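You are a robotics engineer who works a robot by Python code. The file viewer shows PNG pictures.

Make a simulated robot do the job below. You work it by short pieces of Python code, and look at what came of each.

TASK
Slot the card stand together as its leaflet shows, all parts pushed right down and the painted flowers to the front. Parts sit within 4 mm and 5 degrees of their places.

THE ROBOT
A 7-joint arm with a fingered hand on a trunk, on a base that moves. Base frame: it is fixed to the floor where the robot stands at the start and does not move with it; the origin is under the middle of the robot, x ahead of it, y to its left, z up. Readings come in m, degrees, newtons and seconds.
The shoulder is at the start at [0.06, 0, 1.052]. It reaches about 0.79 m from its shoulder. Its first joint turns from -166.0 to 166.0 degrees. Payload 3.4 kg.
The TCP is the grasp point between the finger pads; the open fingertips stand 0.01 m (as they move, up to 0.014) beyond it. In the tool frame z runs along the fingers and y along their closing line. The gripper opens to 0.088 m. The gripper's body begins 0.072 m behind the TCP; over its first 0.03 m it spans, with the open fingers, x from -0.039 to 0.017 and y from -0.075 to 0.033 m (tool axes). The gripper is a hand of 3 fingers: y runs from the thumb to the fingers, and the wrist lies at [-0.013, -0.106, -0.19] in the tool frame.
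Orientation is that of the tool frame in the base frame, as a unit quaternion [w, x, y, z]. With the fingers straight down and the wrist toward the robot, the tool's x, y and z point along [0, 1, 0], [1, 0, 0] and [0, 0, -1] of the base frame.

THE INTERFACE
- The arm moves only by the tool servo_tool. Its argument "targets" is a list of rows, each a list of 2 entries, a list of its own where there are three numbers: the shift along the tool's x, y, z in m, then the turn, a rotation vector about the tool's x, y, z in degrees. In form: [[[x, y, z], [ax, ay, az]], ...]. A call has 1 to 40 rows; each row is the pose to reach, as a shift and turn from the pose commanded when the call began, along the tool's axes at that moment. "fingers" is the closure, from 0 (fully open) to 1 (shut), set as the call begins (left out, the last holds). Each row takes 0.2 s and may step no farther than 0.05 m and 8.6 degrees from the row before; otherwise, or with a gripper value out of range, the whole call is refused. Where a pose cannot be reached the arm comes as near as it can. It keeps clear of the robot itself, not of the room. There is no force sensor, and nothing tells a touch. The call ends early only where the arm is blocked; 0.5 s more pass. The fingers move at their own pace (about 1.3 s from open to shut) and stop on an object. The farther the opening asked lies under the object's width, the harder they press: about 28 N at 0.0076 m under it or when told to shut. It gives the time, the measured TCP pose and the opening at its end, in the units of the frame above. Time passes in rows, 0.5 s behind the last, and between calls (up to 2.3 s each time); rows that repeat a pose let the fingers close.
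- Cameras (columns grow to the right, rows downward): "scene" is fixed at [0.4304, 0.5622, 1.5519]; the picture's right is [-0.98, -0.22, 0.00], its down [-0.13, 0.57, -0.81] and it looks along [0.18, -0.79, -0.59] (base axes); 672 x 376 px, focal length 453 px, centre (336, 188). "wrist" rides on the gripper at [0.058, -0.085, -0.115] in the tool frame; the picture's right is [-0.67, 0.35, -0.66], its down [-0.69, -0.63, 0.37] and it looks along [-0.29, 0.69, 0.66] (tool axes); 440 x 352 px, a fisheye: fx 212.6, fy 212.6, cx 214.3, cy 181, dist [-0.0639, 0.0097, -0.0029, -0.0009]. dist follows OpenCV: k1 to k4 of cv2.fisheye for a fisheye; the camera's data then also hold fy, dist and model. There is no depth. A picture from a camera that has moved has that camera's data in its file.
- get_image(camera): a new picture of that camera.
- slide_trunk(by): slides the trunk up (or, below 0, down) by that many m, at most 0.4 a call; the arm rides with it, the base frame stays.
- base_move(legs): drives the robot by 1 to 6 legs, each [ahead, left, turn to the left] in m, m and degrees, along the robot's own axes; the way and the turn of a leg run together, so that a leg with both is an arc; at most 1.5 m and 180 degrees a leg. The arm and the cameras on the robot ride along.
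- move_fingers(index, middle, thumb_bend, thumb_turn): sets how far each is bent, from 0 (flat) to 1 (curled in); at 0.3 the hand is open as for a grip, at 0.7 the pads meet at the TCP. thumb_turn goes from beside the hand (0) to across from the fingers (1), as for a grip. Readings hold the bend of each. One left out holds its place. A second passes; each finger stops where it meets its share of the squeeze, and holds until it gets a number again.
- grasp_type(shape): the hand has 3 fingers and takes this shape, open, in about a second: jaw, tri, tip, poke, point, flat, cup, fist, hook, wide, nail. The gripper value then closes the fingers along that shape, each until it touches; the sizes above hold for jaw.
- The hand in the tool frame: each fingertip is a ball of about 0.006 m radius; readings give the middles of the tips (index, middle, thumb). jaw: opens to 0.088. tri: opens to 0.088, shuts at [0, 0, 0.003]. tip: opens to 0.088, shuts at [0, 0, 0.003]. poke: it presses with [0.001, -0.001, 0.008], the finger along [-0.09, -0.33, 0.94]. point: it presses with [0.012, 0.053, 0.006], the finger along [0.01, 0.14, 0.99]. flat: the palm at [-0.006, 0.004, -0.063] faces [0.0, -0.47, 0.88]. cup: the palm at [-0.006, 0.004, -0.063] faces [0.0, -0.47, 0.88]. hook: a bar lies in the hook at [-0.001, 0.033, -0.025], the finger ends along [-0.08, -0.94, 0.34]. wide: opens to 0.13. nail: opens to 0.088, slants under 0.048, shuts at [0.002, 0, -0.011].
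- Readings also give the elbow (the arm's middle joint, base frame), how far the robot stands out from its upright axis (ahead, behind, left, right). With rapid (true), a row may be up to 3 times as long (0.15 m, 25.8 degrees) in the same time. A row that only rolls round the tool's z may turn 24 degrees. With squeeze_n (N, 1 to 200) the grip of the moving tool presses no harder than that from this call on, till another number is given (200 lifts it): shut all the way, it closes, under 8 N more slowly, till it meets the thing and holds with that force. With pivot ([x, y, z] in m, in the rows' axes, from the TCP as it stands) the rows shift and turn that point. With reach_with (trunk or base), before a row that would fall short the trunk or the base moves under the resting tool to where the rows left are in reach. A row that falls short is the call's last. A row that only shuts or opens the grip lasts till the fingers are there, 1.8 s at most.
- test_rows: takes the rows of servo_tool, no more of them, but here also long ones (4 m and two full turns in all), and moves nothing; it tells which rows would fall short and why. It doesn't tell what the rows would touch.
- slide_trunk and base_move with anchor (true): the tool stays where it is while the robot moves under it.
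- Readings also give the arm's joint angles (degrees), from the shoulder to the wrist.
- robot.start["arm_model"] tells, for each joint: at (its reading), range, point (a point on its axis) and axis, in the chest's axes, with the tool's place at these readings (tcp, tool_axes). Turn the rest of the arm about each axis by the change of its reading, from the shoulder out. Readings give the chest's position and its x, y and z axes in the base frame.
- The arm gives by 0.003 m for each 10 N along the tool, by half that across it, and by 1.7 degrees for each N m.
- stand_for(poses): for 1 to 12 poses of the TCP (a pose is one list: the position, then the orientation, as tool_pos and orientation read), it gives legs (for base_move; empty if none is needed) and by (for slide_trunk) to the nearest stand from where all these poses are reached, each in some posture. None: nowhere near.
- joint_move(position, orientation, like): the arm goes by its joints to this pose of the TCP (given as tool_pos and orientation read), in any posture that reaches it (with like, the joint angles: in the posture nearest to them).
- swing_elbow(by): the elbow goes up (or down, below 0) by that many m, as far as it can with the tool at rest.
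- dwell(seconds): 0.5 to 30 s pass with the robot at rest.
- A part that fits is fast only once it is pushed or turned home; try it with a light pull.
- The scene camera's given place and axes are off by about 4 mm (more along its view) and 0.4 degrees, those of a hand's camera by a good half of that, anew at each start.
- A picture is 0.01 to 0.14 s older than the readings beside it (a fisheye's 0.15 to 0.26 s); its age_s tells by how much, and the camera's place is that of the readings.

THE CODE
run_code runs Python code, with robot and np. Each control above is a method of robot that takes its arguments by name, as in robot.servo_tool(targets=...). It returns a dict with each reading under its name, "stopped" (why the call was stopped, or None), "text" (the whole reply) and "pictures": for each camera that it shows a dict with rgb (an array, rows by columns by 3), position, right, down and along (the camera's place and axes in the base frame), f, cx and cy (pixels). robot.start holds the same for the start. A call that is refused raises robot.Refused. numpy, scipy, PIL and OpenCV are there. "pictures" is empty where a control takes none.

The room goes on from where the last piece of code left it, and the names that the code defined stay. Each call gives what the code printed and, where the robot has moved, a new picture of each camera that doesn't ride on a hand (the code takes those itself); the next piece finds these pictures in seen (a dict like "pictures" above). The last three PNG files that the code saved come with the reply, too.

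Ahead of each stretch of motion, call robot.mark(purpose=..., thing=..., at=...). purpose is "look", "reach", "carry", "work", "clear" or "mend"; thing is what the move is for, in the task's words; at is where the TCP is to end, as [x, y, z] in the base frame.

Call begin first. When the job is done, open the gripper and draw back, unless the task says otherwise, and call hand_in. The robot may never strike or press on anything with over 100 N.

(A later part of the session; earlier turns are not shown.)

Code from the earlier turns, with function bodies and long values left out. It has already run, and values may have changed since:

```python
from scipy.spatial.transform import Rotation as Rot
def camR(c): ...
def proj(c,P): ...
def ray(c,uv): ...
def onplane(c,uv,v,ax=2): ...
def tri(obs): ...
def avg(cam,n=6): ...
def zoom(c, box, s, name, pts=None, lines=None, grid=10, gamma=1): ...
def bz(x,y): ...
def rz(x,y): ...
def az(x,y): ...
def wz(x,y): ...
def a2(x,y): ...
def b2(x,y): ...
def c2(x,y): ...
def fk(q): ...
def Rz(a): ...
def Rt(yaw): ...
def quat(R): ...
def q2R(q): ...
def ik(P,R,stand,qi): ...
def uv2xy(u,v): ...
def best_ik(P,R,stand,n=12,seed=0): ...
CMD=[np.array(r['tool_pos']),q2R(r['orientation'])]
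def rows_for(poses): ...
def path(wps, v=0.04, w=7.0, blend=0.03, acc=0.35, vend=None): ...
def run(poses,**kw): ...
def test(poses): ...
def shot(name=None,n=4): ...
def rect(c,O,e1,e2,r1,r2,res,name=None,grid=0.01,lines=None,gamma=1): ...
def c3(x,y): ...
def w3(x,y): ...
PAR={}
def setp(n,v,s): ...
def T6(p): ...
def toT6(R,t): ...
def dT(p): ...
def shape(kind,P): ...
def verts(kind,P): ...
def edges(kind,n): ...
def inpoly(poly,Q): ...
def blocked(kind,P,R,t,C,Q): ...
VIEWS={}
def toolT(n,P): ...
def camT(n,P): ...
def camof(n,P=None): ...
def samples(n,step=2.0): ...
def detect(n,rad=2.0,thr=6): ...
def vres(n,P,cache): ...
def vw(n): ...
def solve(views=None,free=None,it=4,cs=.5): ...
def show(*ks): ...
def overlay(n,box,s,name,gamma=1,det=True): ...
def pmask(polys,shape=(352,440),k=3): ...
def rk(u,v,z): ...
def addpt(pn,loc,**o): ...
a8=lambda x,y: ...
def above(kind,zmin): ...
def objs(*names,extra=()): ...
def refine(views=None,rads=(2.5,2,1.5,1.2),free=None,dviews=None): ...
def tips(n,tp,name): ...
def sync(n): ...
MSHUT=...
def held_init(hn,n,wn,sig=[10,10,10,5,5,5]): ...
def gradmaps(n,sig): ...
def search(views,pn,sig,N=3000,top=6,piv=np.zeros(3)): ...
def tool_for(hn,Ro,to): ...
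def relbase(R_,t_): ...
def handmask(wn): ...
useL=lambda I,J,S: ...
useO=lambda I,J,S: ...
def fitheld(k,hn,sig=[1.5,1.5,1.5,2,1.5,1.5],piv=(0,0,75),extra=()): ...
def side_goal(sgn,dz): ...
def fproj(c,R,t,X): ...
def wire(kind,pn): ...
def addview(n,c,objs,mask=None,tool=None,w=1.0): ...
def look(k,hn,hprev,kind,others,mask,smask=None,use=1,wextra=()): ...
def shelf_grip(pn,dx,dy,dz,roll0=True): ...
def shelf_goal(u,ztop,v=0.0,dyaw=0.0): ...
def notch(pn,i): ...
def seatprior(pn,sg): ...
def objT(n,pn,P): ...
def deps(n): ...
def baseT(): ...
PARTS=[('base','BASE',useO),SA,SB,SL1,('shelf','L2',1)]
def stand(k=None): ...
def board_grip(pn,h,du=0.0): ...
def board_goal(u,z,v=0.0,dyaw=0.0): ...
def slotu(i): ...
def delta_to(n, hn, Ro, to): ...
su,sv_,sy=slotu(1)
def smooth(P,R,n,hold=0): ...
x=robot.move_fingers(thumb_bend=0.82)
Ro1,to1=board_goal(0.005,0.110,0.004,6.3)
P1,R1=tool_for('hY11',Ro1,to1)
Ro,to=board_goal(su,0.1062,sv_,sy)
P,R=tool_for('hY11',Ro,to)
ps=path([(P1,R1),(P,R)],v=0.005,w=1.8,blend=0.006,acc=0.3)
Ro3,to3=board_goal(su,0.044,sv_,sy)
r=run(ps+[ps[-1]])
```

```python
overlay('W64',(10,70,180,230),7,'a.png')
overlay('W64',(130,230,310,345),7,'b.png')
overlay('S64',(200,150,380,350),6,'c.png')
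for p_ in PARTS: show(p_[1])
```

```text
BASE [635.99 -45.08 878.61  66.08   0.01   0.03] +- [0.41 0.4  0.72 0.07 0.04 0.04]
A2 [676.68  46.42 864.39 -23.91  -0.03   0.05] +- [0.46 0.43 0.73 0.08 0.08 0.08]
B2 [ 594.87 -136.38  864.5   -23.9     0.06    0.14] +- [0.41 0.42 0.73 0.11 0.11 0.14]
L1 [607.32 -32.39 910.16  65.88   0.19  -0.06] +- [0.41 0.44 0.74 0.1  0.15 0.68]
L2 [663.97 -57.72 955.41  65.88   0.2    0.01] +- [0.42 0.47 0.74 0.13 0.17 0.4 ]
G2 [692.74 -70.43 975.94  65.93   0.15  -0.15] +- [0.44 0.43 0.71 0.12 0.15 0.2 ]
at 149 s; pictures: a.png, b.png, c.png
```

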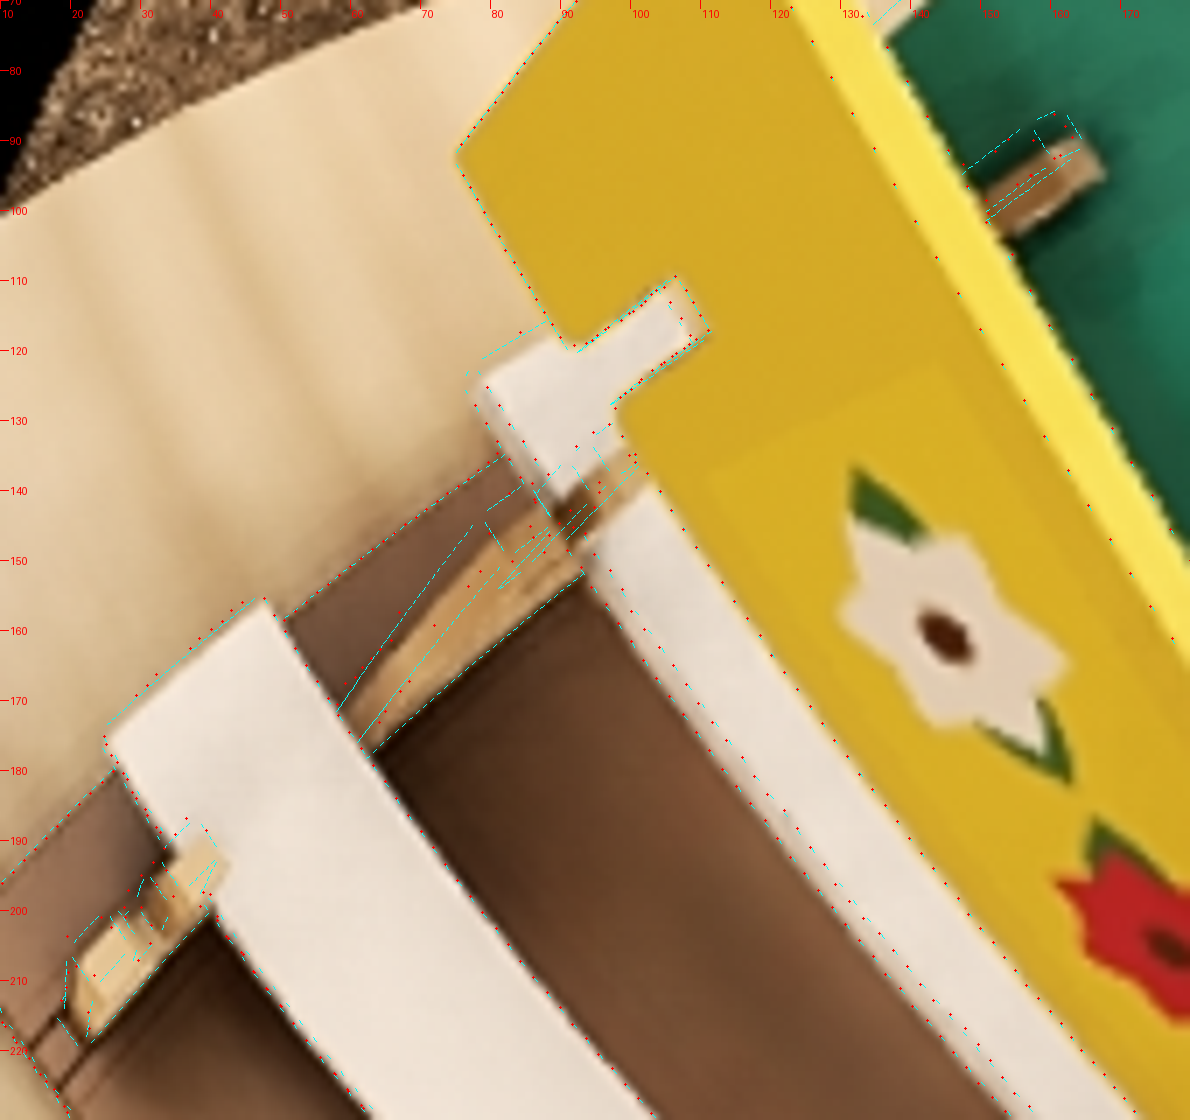

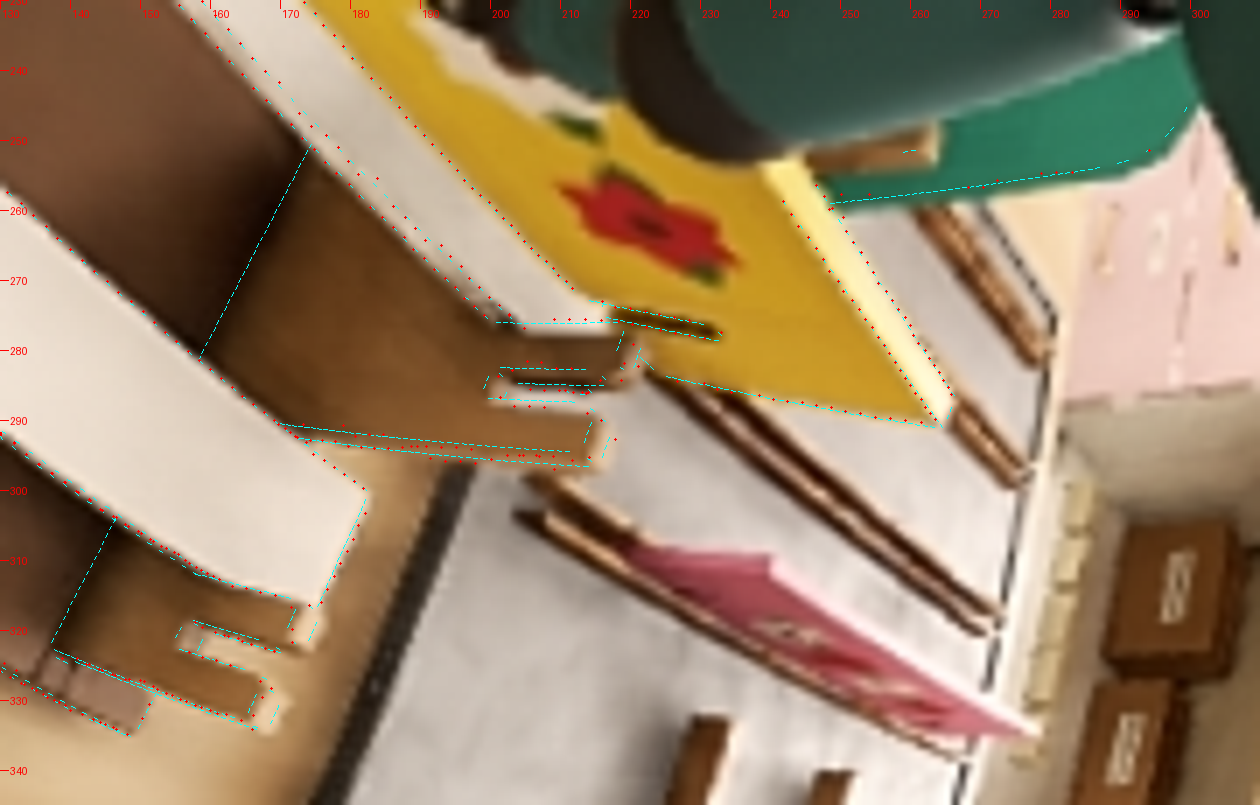

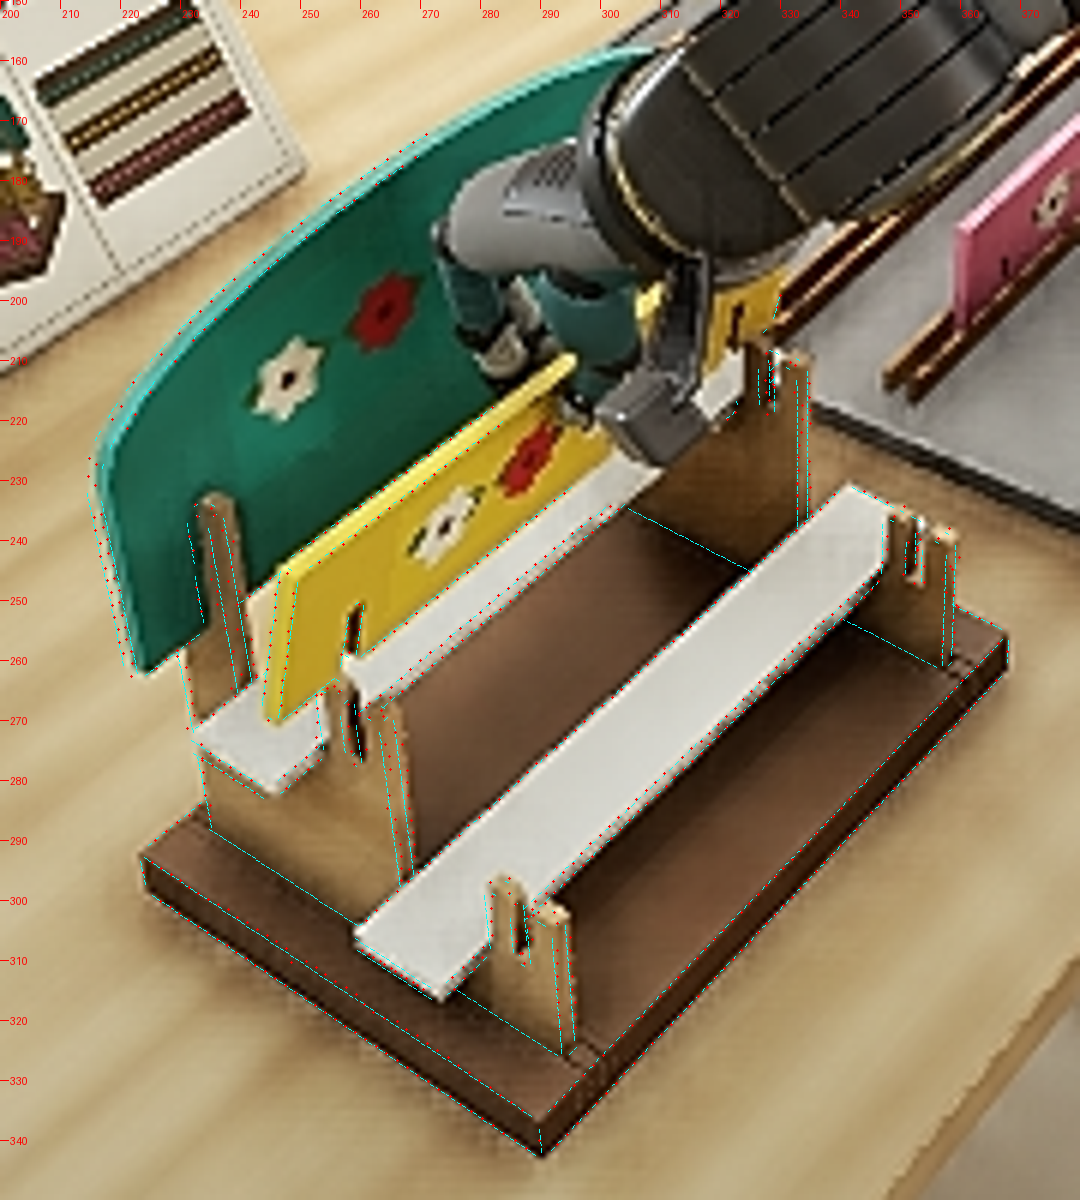

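```python
def newparts(tag,src):
    out=[]
    for kind,pn,u in src:
        R_,t_=objT(None,pn,PAR); nm=pn.split('@')[0].rstrip('0123456789_')+{'L1':'1','L2':'2'}.get(pn.split('@')[0][:2],'')+'_'+tag
        setp(nm,toT6(R_,t_),[3,3,3,2,2,2]); out.append((kind,nm,u))
    return out
NP=newparts('a',stand()); print(NP)
addview('W64b',VIEWS['W64']['c'],NP+[('board','hY12',1)],MSHUT)
```

```text
[('base', 'BASE_a', <function <lambda> at 0x7f6500399440>), ('side', 'A_a', <function above.<locals>.f at 0x7f6500394fe0>), ('side', 'B_a', <function above.<locals>.f at 0x7f6500367560>), ('shelf', 'L1_a', 1), ('shelf', 'L2_a', 1), ('green', 'G_a', 1)]
at 149 s; pictures: none, as the robot has not moved
```

```python
addview('S64b',VIEWS['S64']['c'],NP+[('board','hY12',1)],handmask('W64'),tool='W64b')
PAR['n_W64b']=PAR['n_W64'].copy()
names=[p[1] for p in NP]
refine(['W64b','S64b'],rads=(5,4,3,2,1.5,1.2),free=names[1:]+['hY12','n_W64b'])
for n_ in names: print(n_,relbase(*T6(PAR[n_])))
print('rel',relbase(*objT('W64b','hY12',PAR)),'give',((toolT('W64b',PAR)[1]-CMD[0])*1000).round(1))
print((shape('side',PAR)[0]*1000).round(1),shape('side',PAR)[1]); print((shape('board',PAR)[0]*1000).round(1))
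overlay('W64b',(10,70,180,230),7,'a.png')
overlay('W64b',(130,230,310,345),7,'b.png')
```

```text
{'W64b': (1276, 0.15), 'S64b': (787, 0.11)}
BASE_a [ 0.    0.    0.   90.    0.01  0.03]
A_a [  0.41  99.94 -13.86   0.03  -0.35   1.41]
B_a [  -0.02 -101.1   -14.11   -0.07   -0.42    1.28]
L1_a [-31.6   -1.29  31.63  89.82   0.09  -1.02]
L2_a [30.04 -2.53 77.61 89.67  0.34 -0.2 ]
G_a [61.6  -3.15 98.05 89.76  0.43 -0.29]
rel [  6.4    6.82 109.64  95.2   -7.02  -9.88] give [0.7 1.4 2.2]
[[-75.2   0. ]
 [-75.2  70. ]
 [-67.4  70. ]
 [-65.5  67. ]
 [-65.5  45.1]
 [-58.9  45.1]
 [-58.9  67. ]
 [-56.9  70. ]
 [-49.2  70. ]
 [-49.2  40.1]
 [-13.   40.1]
 [-13.  115.2]
 [ -5.3 115.2]
 [ -3.3 112.3]
 [ -3.3  90.3]
 [  3.3  90.3]
 [  3.3 112.3]
 [  5.3 115.2]
 [ 13.  115.2]
 [ 13.   85.3]
 [ 49.2  85.3]
 [ 49.2 160.4]
 [ 56.9 160.4]
 [ 58.9 157.5]
 [ 58.9 135.5]
 [ 65.5 135.5]
 [ 65.5 157.5]
 [ 67.4 160.4]
 [ 75.2 160.4]
 [ 75.2   0. ]] 0.005847695845102408
[[-129.6    0. ]
 [-129.6   56.2]
 [ 129.6   56.2]
 [ 129.6    0. ]
 [ 103.3    0. ]
 [ 103.3   25.2]
 [  96.6   25.2]
 [  96.6    0. ]
 [ -96.6    0. ]
 [ -96.6   25.2]
 [-103.3   25.2]
 [-103.3    0. ]]
at 149 s; pictures: a.png, b.png
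```

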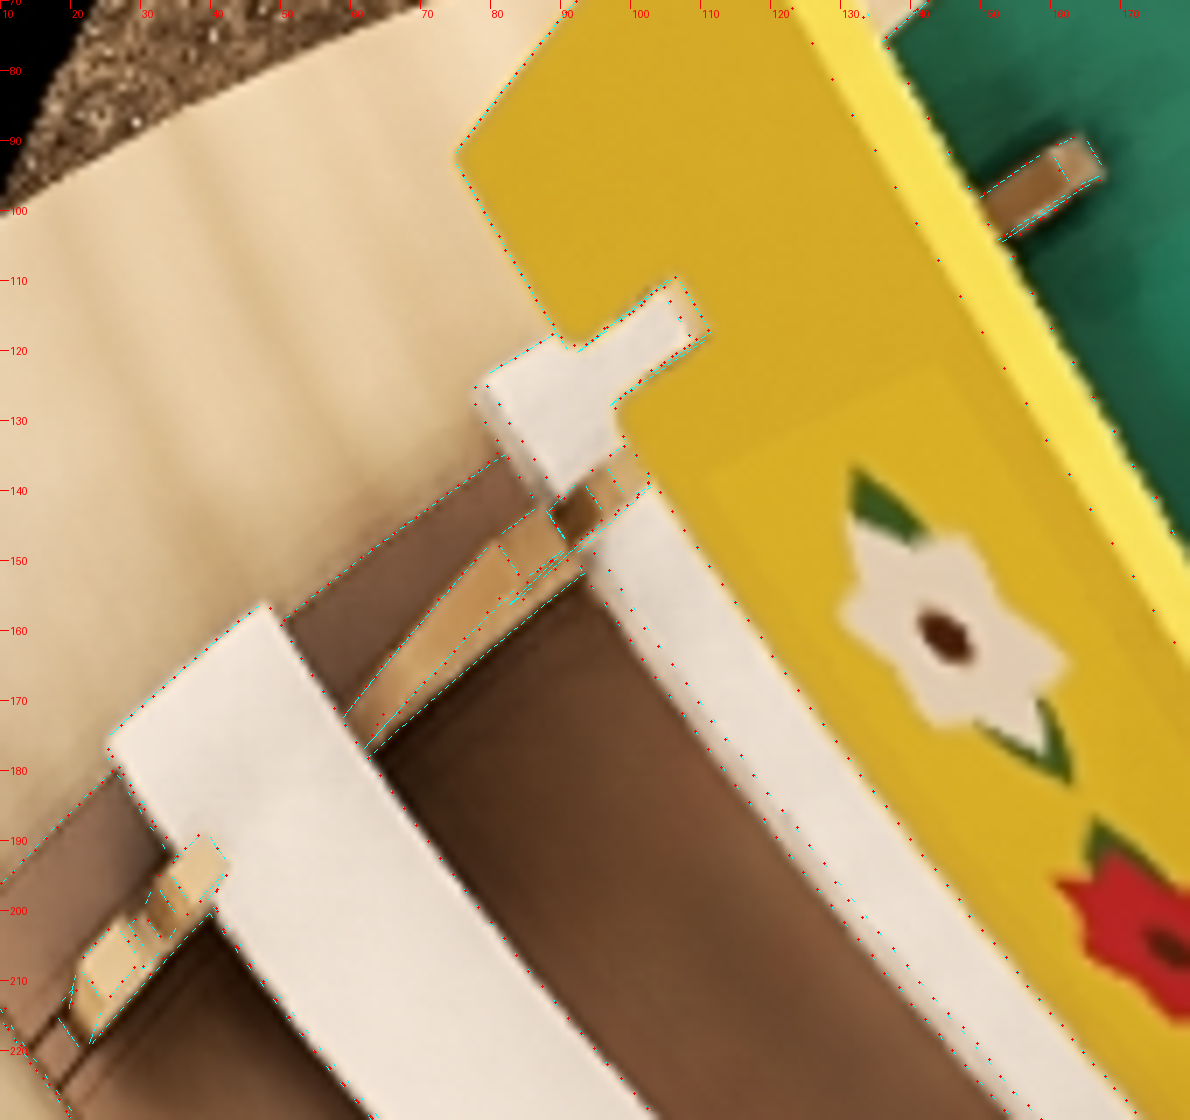

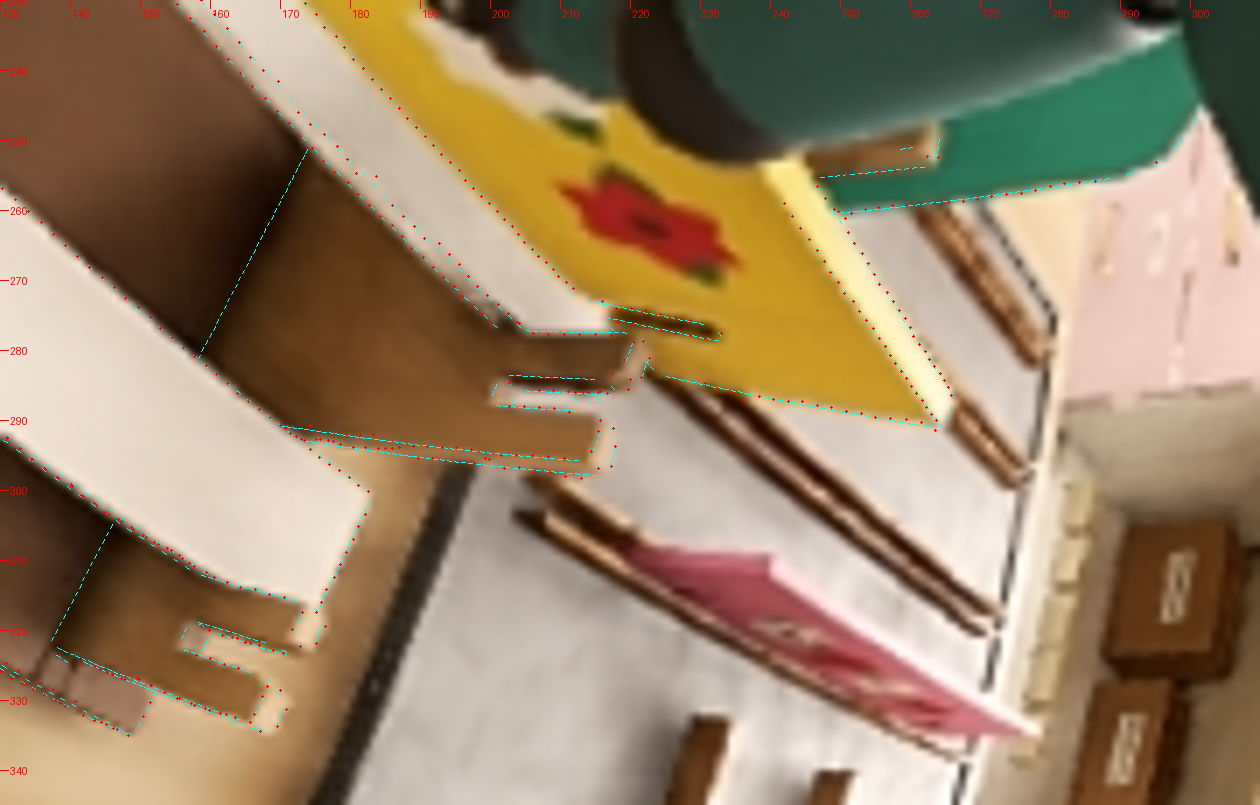

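```python
bc,bu,bv,by=baseT()
P1=CMD[0]+0.010*bu+[0,0,0.003]; P2=CMD[0]+0.010*bu+[0,0,0.013]; R=Rz(1.5)@CMD[1]
ps=path([(P1,R),(P2,R)],v=0.005,w=1.8,blend=0.004,acc=0.4)
robot.mark(purpose='mend',thing='yellow board',at=list(map(float,P2)))
r=run(ps+[ps[-1]]); print(r['bend'],r['fingertips'])
def lookall(k,hn,hprev,src,sig=[1.5,1.5,1.5,4,3,5],mask=None,kind='board'):
    global NP
    NP=newparts(k,src); look(k,hn,hprev,kind,NP,MSHUT if mask is None else mask)
    names=[p[1] for p in NP]
    refine(['W'+k,'S'+k],rads=(3,2),free=['n_W'+k])
    search(['W'+k,'S'+k],hn,sig,piv=np.array((0,0,43)),N=3000,top=4)
    refine(['W'+k,'S'+k],rads=(5,4,3,2,1.5,1.2),free=names[1:]+[hn,'n_W'+k])
    for n_ in names[1:]: print(n_,relbase(*T6(PAR[n_])))
    show(hn,'n_W'+k); print('rel',relbase(*objT('W'+k,hn,PAR)),'give',((toolT('W'+k,PAR)[1]-CMD[0])*1000).round(1))
lookall('65','hY13','hY12',stand())
overlay('W65',(0,40,330,352),4,'a.png')
```

```text
t 151.3 n 7 pos [0.6425, -0.0446, 1.0424] err mm [-1.3  1.6  0.5] deg [-0.    0.03  0.24] open 0.0021 stopped None q [-17.1, 26.1, 41.0, 95.8, -66.5, 62.3, 79.4] chest z 1.1017
[0.59, 0.66, 0.73, 1.0] [[0.0063, 0.0135, 0.0048], [-0.0089, 0.0088, 0.0039], [0.0037, -0.0008, -0.0002]]
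{'W65': (1032, 0.28), 'S65': (805, 0.15)}
[np.float64(-0.654), np.float64(-0.654), np.float64(-0.654), np.float64(-0.652)]
{'W65': (1267, 0.16), 'S65': (852, 0.14)}
A_65 [  0.39  99.43 -13.95  -0.23   0.08  -0.32]
B_65 [ -1.37 -99.77 -13.62  -0.41   0.3    0.5 ]
L1_65 [-31.44   0.27  31.39  89.36   0.66  -0.38]
L2_65 [31.76  0.49 75.07 89.14  0.74  0.01]
G_65 [61.91  0.31 98.26 89.67  0.27 -0.47]
hY13 [ -1.38  11.47 -42.03  70.06 -14.26  10.71] +- [0.15 0.16 0.13 0.11 0.11 0.19]
n_W65 [ 0.41 -0.15  0.94 -0.01 -0.02 -0.34] +- [0.34 0.33 0.31 0.11 0.12 0.07]
rel [  8.29   4.58 121.31  73.08  -4.01   2.41] give [-0.7  0.8  1.5]
at 151 s; pictures: scene, a.png
```

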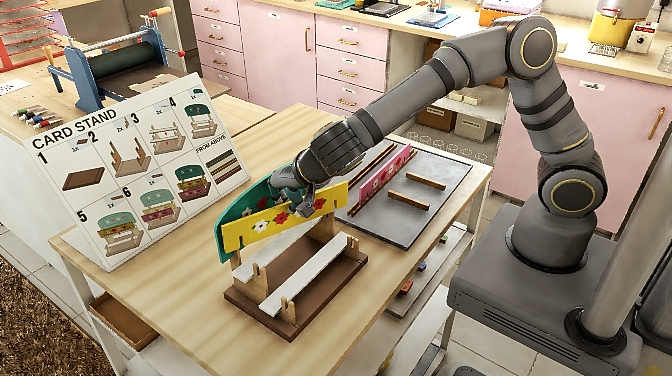

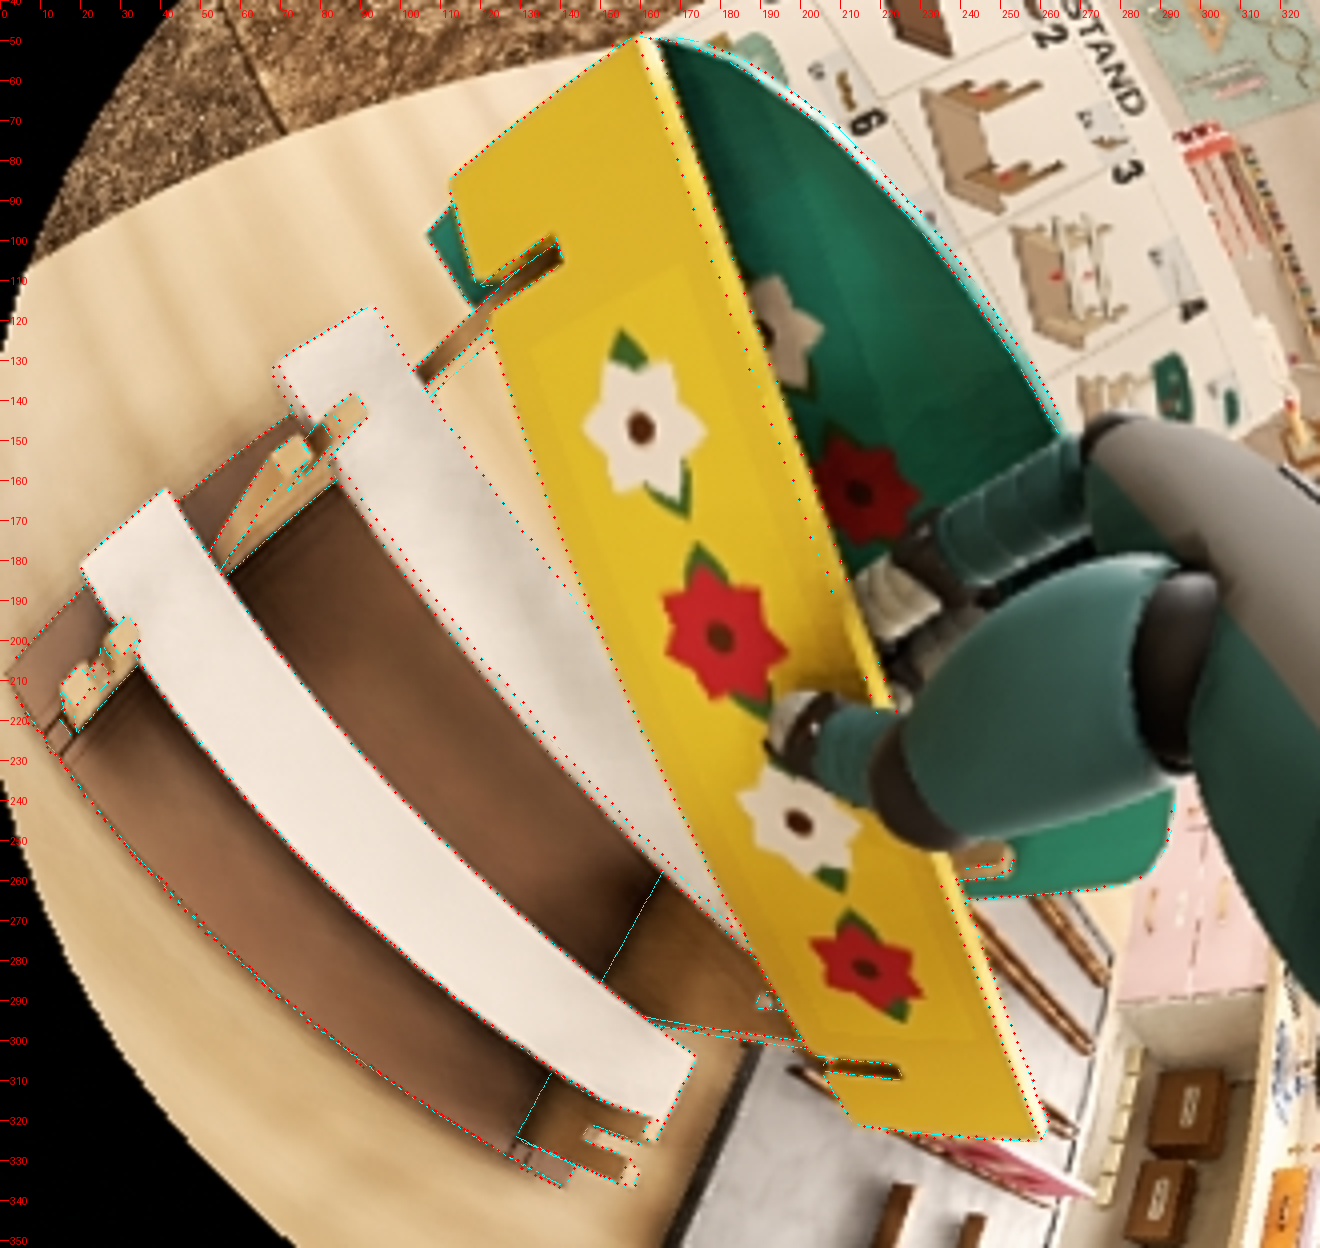

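```python
robot.mark(purpose='mend',thing='yellow board',at=list(map(float,CMD[0])))
x=robot.dwell(seconds=0.8); print(x['time_s'],x['opening'],x['bend'],x['fingertips'])
lookall('66','hY14','hY13',stand(),sig=[1.5,1.5,1.5,10,3,5])
overlay('W66',(0,40,330,352),4,'a.png')
```

```text
152.1 0.0027 [0.57, 0.66, 0.73, 1.0] [[0.004, 0.016, 0.0052], [-0.0096, 0.0101, 0.0043], [0.0017, -0.0008, -0.0001]]
{'W66': (1202, 0.3), 'S66': (865, 0.16)}
[np.float64(-0.85), np.float64(-0.85), np.float64(-0.85), np.float64(-0.85)]
{'W66': (1334, 0.15), 'S66': (865, 0.13)}
A_66 [  0.11  99.93 -13.77  -0.02  -0.08  -0.2 ]
B_66 [ -1.57 -99.81 -13.28  -0.21   0.39   0.18]
L1_66 [-32.3   -0.09  32.37  89.79   0.07  -0.76]
L2_66 [30.38 -0.17 76.69 89.84 -0.09  0.63]
G_66 [61.69  0.6  97.54 89.91  0.15  0.04]
hY14 [  2.01  10.52 -42.13  67.72 -14.16   8.35] +- [0.15 0.17 0.14 0.11 0.12 0.17]
n_W66 [ 0.65  0.14  0.69  0.03  0.26 -0.14] +- [0.29 0.32 0.29 0.11 0.1  0.06]
rel [ 11.58   4.1  121.28  71.02  -4.08  -0.12] give [-0.4  1.1  1.2]
at 152 s; pictures: scene, a.png
```

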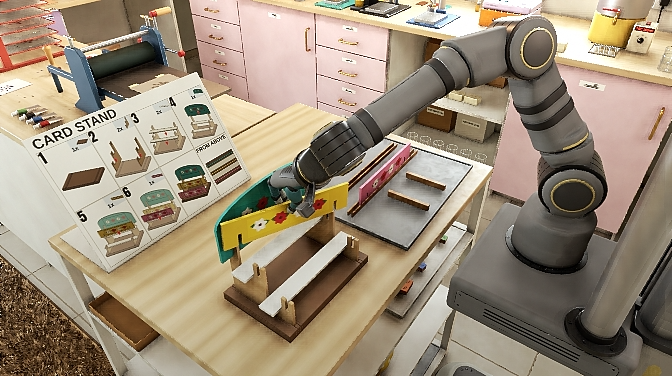

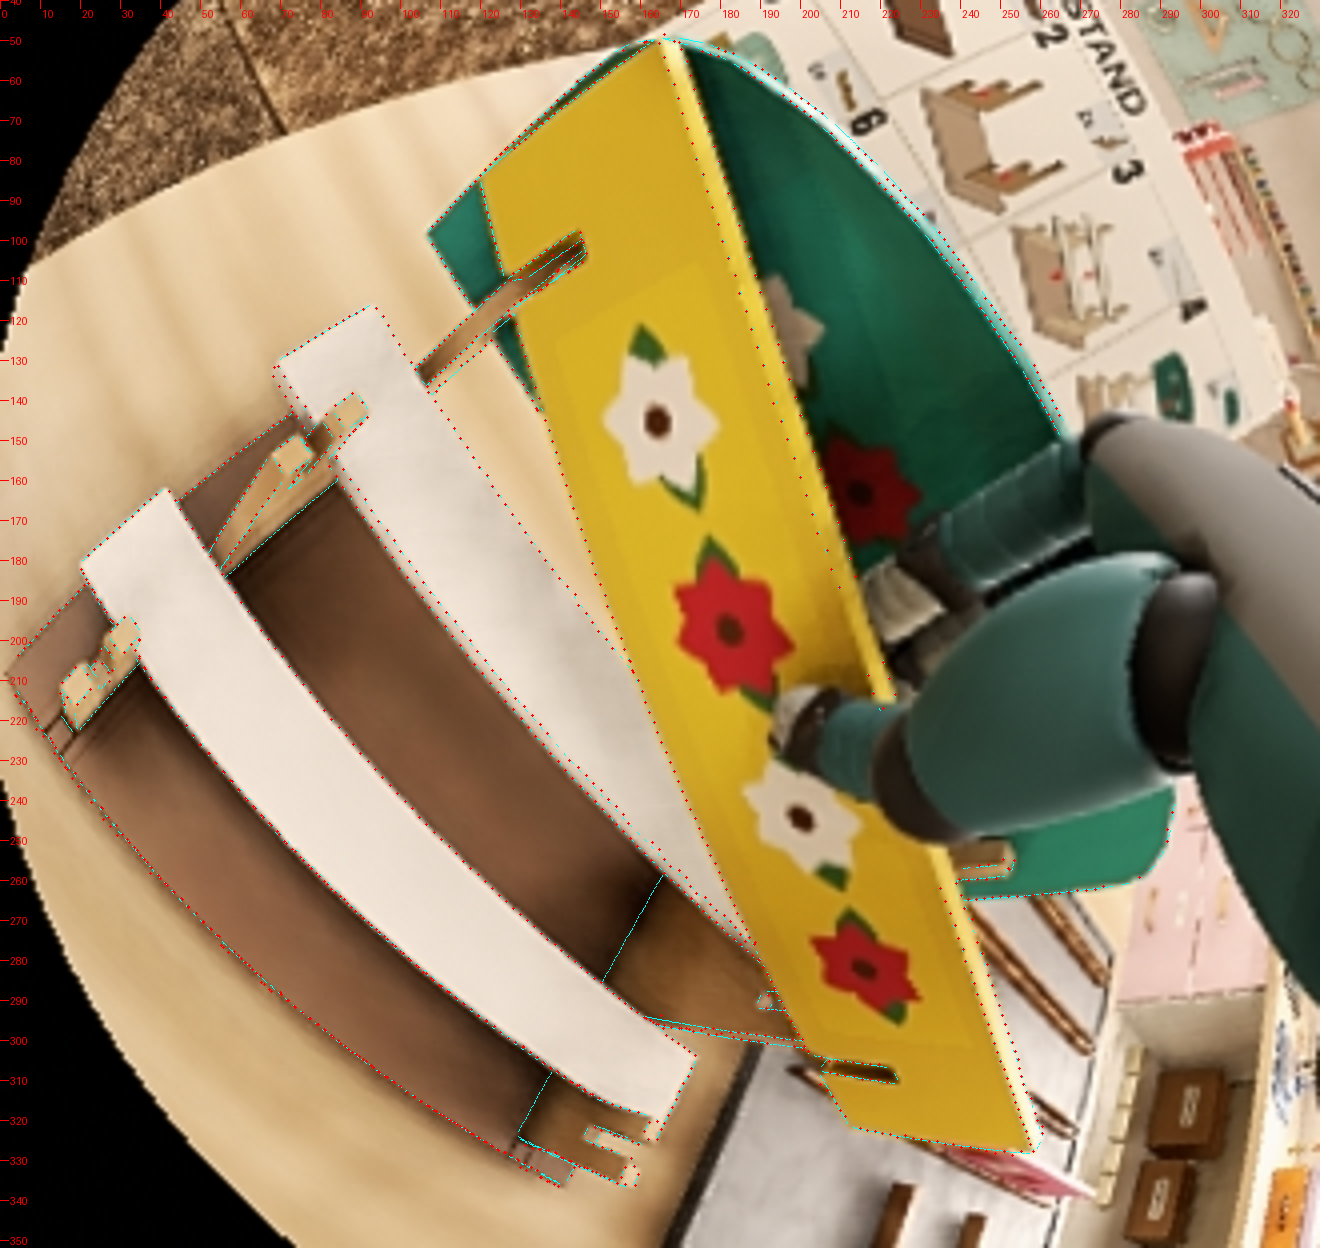

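```python
sync('W66')
Rw,tw=objT('W66','hY14',PAR)
Ro=Rz(19.0)@Rw; to=bc+0.0*bu+0.002*bv+[0,0,0.1165]
P,R=tool_for('hY14',Ro,to)
print(P-CMD[0],np.degrees(Rot.from_matrix(R@CMD[1].T).as_rotvec()),relbase(Ro,to))
ps=smooth(P,R,11,2)
t_=test(ps+[(P-[0,0,0.07],R)])
if t_['text'].startswith('every'):
    robot.mark(purpose='mend',thing='yellow board',at=list(map(float,P)))
    r=run(ps); print(r['bend'],r['fingertips'])
    lookall('67','hY15','hY14',stand(),sig=[1.5,1.5,1.5,10,3,5])
    overlay('W67',(0,40,330,352),4,'a.png')
```

```text
sync [-0.4  1.1  1.2] [-0.03  0.27  0.12]
[-0.0114  0.0011 -0.0048] [-0.  0. 19.] [ -0.     2.   116.5   90.02  -4.08  -0.12]
every row is in reach
fingertips at the last pose, as now bent (base frame): [[0.649, -0.042, 0.962], [0.642, -0.056, 0.966], [0.631, -0.042, 0.967]]
t 154.7 n 13 pos [0.6317, -0.0443, 1.0375] err mm [-0.3 -0.4 -0.8] deg [-0.48 -0.46  0.03] open 0.0027 stopped None q [-8.5, 17.7, 43.8, 107.4, -65.6, 43.4, 66.6] chest z 1.1017
[0.57, 0.66, 0.74, 1.0] [[0.004, 0.016, 0.0052], [-0.0096, 0.0101, 0.0043], [0.0017, -0.0008, -0.0001]]
{'W67': (1236, 0.27), 'S67': (827, 0.14)}
[np.float64(-0.884), np.float64(-0.884), np.float64(-0.884), np.float64(-0.883)]
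{'W67': (1207, 0.14), 'S67': (813, 0.1)}
A_67 [  0.56 100.01 -13.82  -0.02  -0.31  -0.05]
B_67 [ -0.4  -99.84 -14.37   0.22   0.26   0.46]
L1_67 [-31.53   0.12  31.82  89.79   0.19   0.33]
L2_67 [30.49 -0.05 77.05 89.84  0.13  0.54]
G_67 [61.99  0.53 97.12 89.83  0.13 -0.03]
hY15 [  2.86  10.27 -42.24  66.54 -13.53   7.65] +- [0.14 0.15 0.13 0.09 0.1  0.15]
n_W67 [ 0.79 -0.03 -0.72  0.04  0.08  0.01] +- [0.32 0.32 0.3  0.1  0.12 0.09]
rel [  2.3    1.43 115.94  88.77  -3.41  -1.42] give [ 0.8 -0.9 -0.6]
at 155 s; pictures: scene, a.png
```

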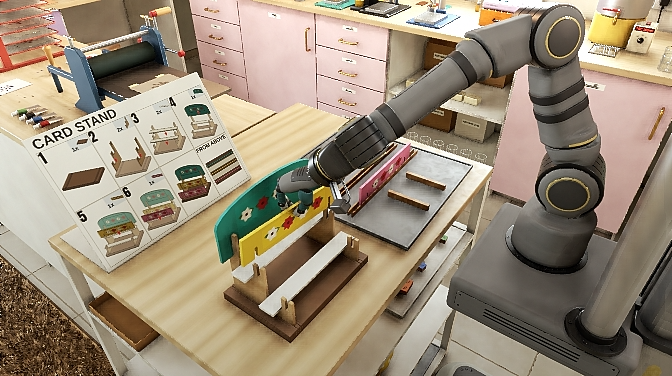

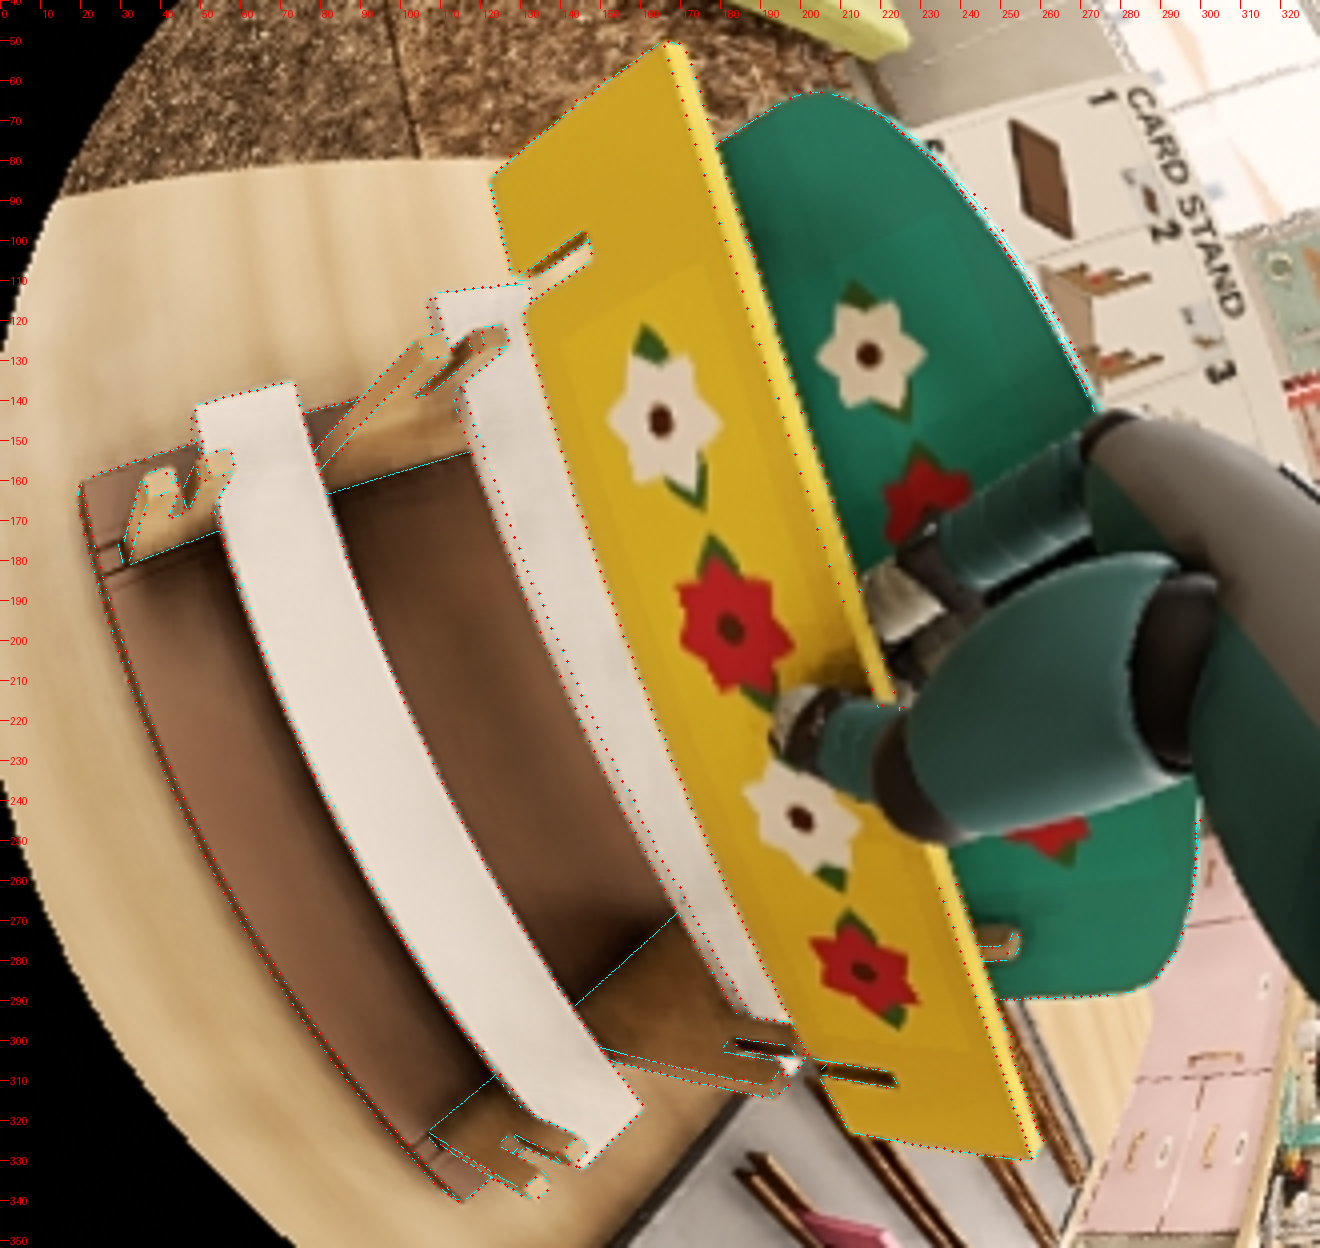

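```python
def bgoal(u,z,v,dyaw,pitch=0,roll=0):
    Ro,to=board_goal(u,z,v,dyaw); return Ro@Rot.from_euler('yx',[pitch,roll],degrees=True).as_matrix(),to
print(relbase(*bgoal(0,0.1,0,0,-1,0.5)))
Ro,to=bgoal(su,0.1045,0.0018,sy,-0.5)
P,R=delta_to('W67','hY15',Ro,to)
print(P-CMD[0],np.degrees(Rot.from_matrix(R@CMD[1].T).as_rotvec()))
robot.mark(purpose='carry',thing='yellow board',at=list(map(float,P)))
r=run(smooth(P,R,5,1)); print(r['bend'],r['fingertips'])
look('68','hY16','hY15','board',stand(),MSHUT)
fitheld('68','hY16',sig=[1.5,1.5,1.5,4,1.5,1.5],piv=(0,0,43))
overlay('W68',(0,40,330,352),4,'a.png')
```

```text
[  0.     0.   100.    89.99  -1.     0.5 ]
[-0.0003  0.0028 -0.0112] [-2.0567  2.5006  1.1347]
t 156.0 n 6 pos [0.6296, -0.0413, 1.0267] err mm [-2.1 -0.2 -0.3] deg [-0.1  -0.42  0.12] open 0.0027 stopped None q [-9.7, 20.2, 43.7, 106.1, -65.6, 45.3, 64.2] chest z 1.1017
[0.57, 0.66, 0.74, 1.0] [[0.004, 0.016, 0.0052], [-0.0096, 0.0101, 0.0043], [0.0017, -0.0008, -0.0001]]
[np.float64(-0.858), np.float64(-0.858), np.float64(-0.858), np.float64(-0.858)]
{'W68': (1150, 0.22), 'S68': (828, 0.12)}
hY16 [  2.79  10.15 -42.25  66.6  -13.65   7.54] +- [0.13 0.14 0.12 0.09 0.09 0.15]
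n_W68 [ 1.19 -0.8   0.88  0.07 -0.37 -0.11] +- [0.16 0.17 0.12 0.07 0.07 0.06]
rel [ -1.07   1.58 105.83  90.08  -1.09  -0.48] give [-0.4 -0.8  0.7]
at 156 s; pictures: scene, a.png
```

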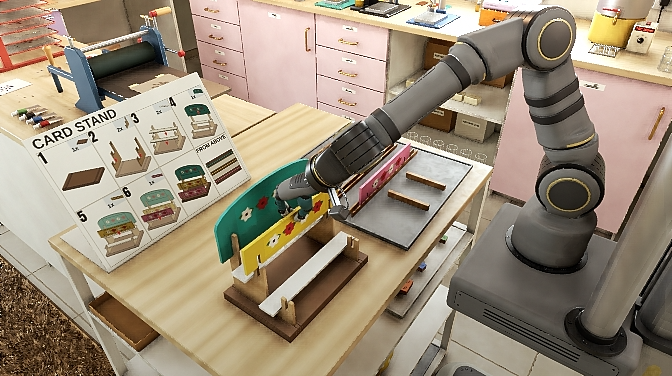

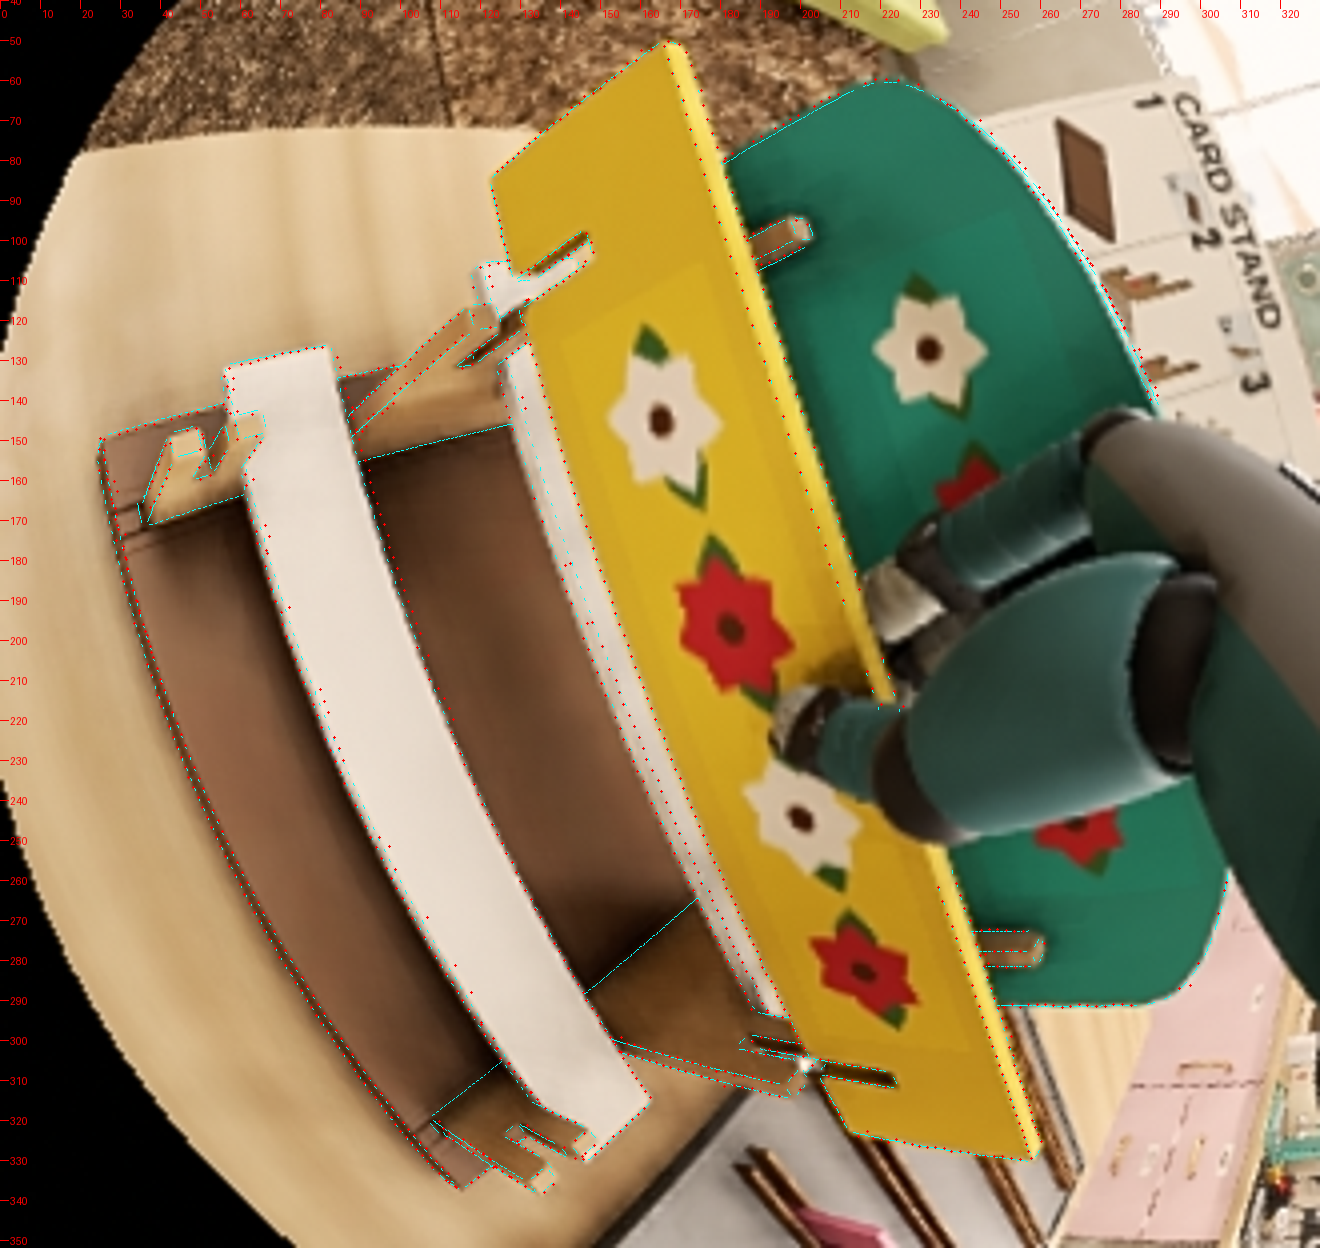

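```python
refine(['W68','S68'],rads=(4,3,2.5,2,1.5,1.2),free=['hY16','n_W68'])
show('hY16','n_W68'); print('rel',relbase(*objT('W68','hY16',PAR)),'give',((toolT('W68',PAR)[1]-CMD[0])*1000).round(1))
lookall('69','hY17','hY16',stand(),sig=[1,1,1,1,1,1])
overlay('W69',(0,40,330,352),4,'a.png')
overlay('S69',(200,130,380,350),6,'c.png')
```

```text
{'W68': (1207, 0.16), 'S68': (811, 0.13)}
hY16 [  2.71  10.03 -42.21  66.67 -13.72   7.45] +- [0.12 0.13 0.12 0.09 0.09 0.15]
n_W68 [ 1.34 -0.92  1.33  0.2  -0.37 -0.24] +- [0.14 0.15 0.1  0.06 0.07 0.05]
rel [ -0.97   1.47 106.33  90.02  -1.27  -0.5 ] give [-0.3 -0.9  1.1]
{'W69': (1258, 0.17), 'S69': (815, 0.14)}
[np.float64(-0.863), np.float64(-0.862), np.float64(-0.862), np.float64(-0.862)]
{'W69': (1207, 0.13), 'S69': (811, 0.13)}
A_69 [  0.54 100.27 -14.09   0.1   -0.62  -0.15]
B_69 [ -0.24 -99.76 -13.92   0.28  -0.27   0.31]
L1_69 [-31.96  -0.34  32.18  90.07  -0.25   0.14]
L2_69 [29.92 -0.   77.47 89.69  0.38 -0.2 ]
G_69 [60.9   1.02 98.05 89.72  0.37  0.  ]
hY17 [  2.76  10.08 -42.24  66.64 -13.7    7.51] +- [0.13 0.14 0.12 0.09 0.1  0.15]
n_W69 [ 0.83  0.03  1.56 -0.06 -0.56 -0.24] +- [0.29 0.3  0.27 0.1  0.1  0.06]
rel [ -1.58   2.07 106.54  89.99  -1.09  -0.72] give [-0.8  0.   1.4]
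at 156 s; pictures: a.png, c.png
```

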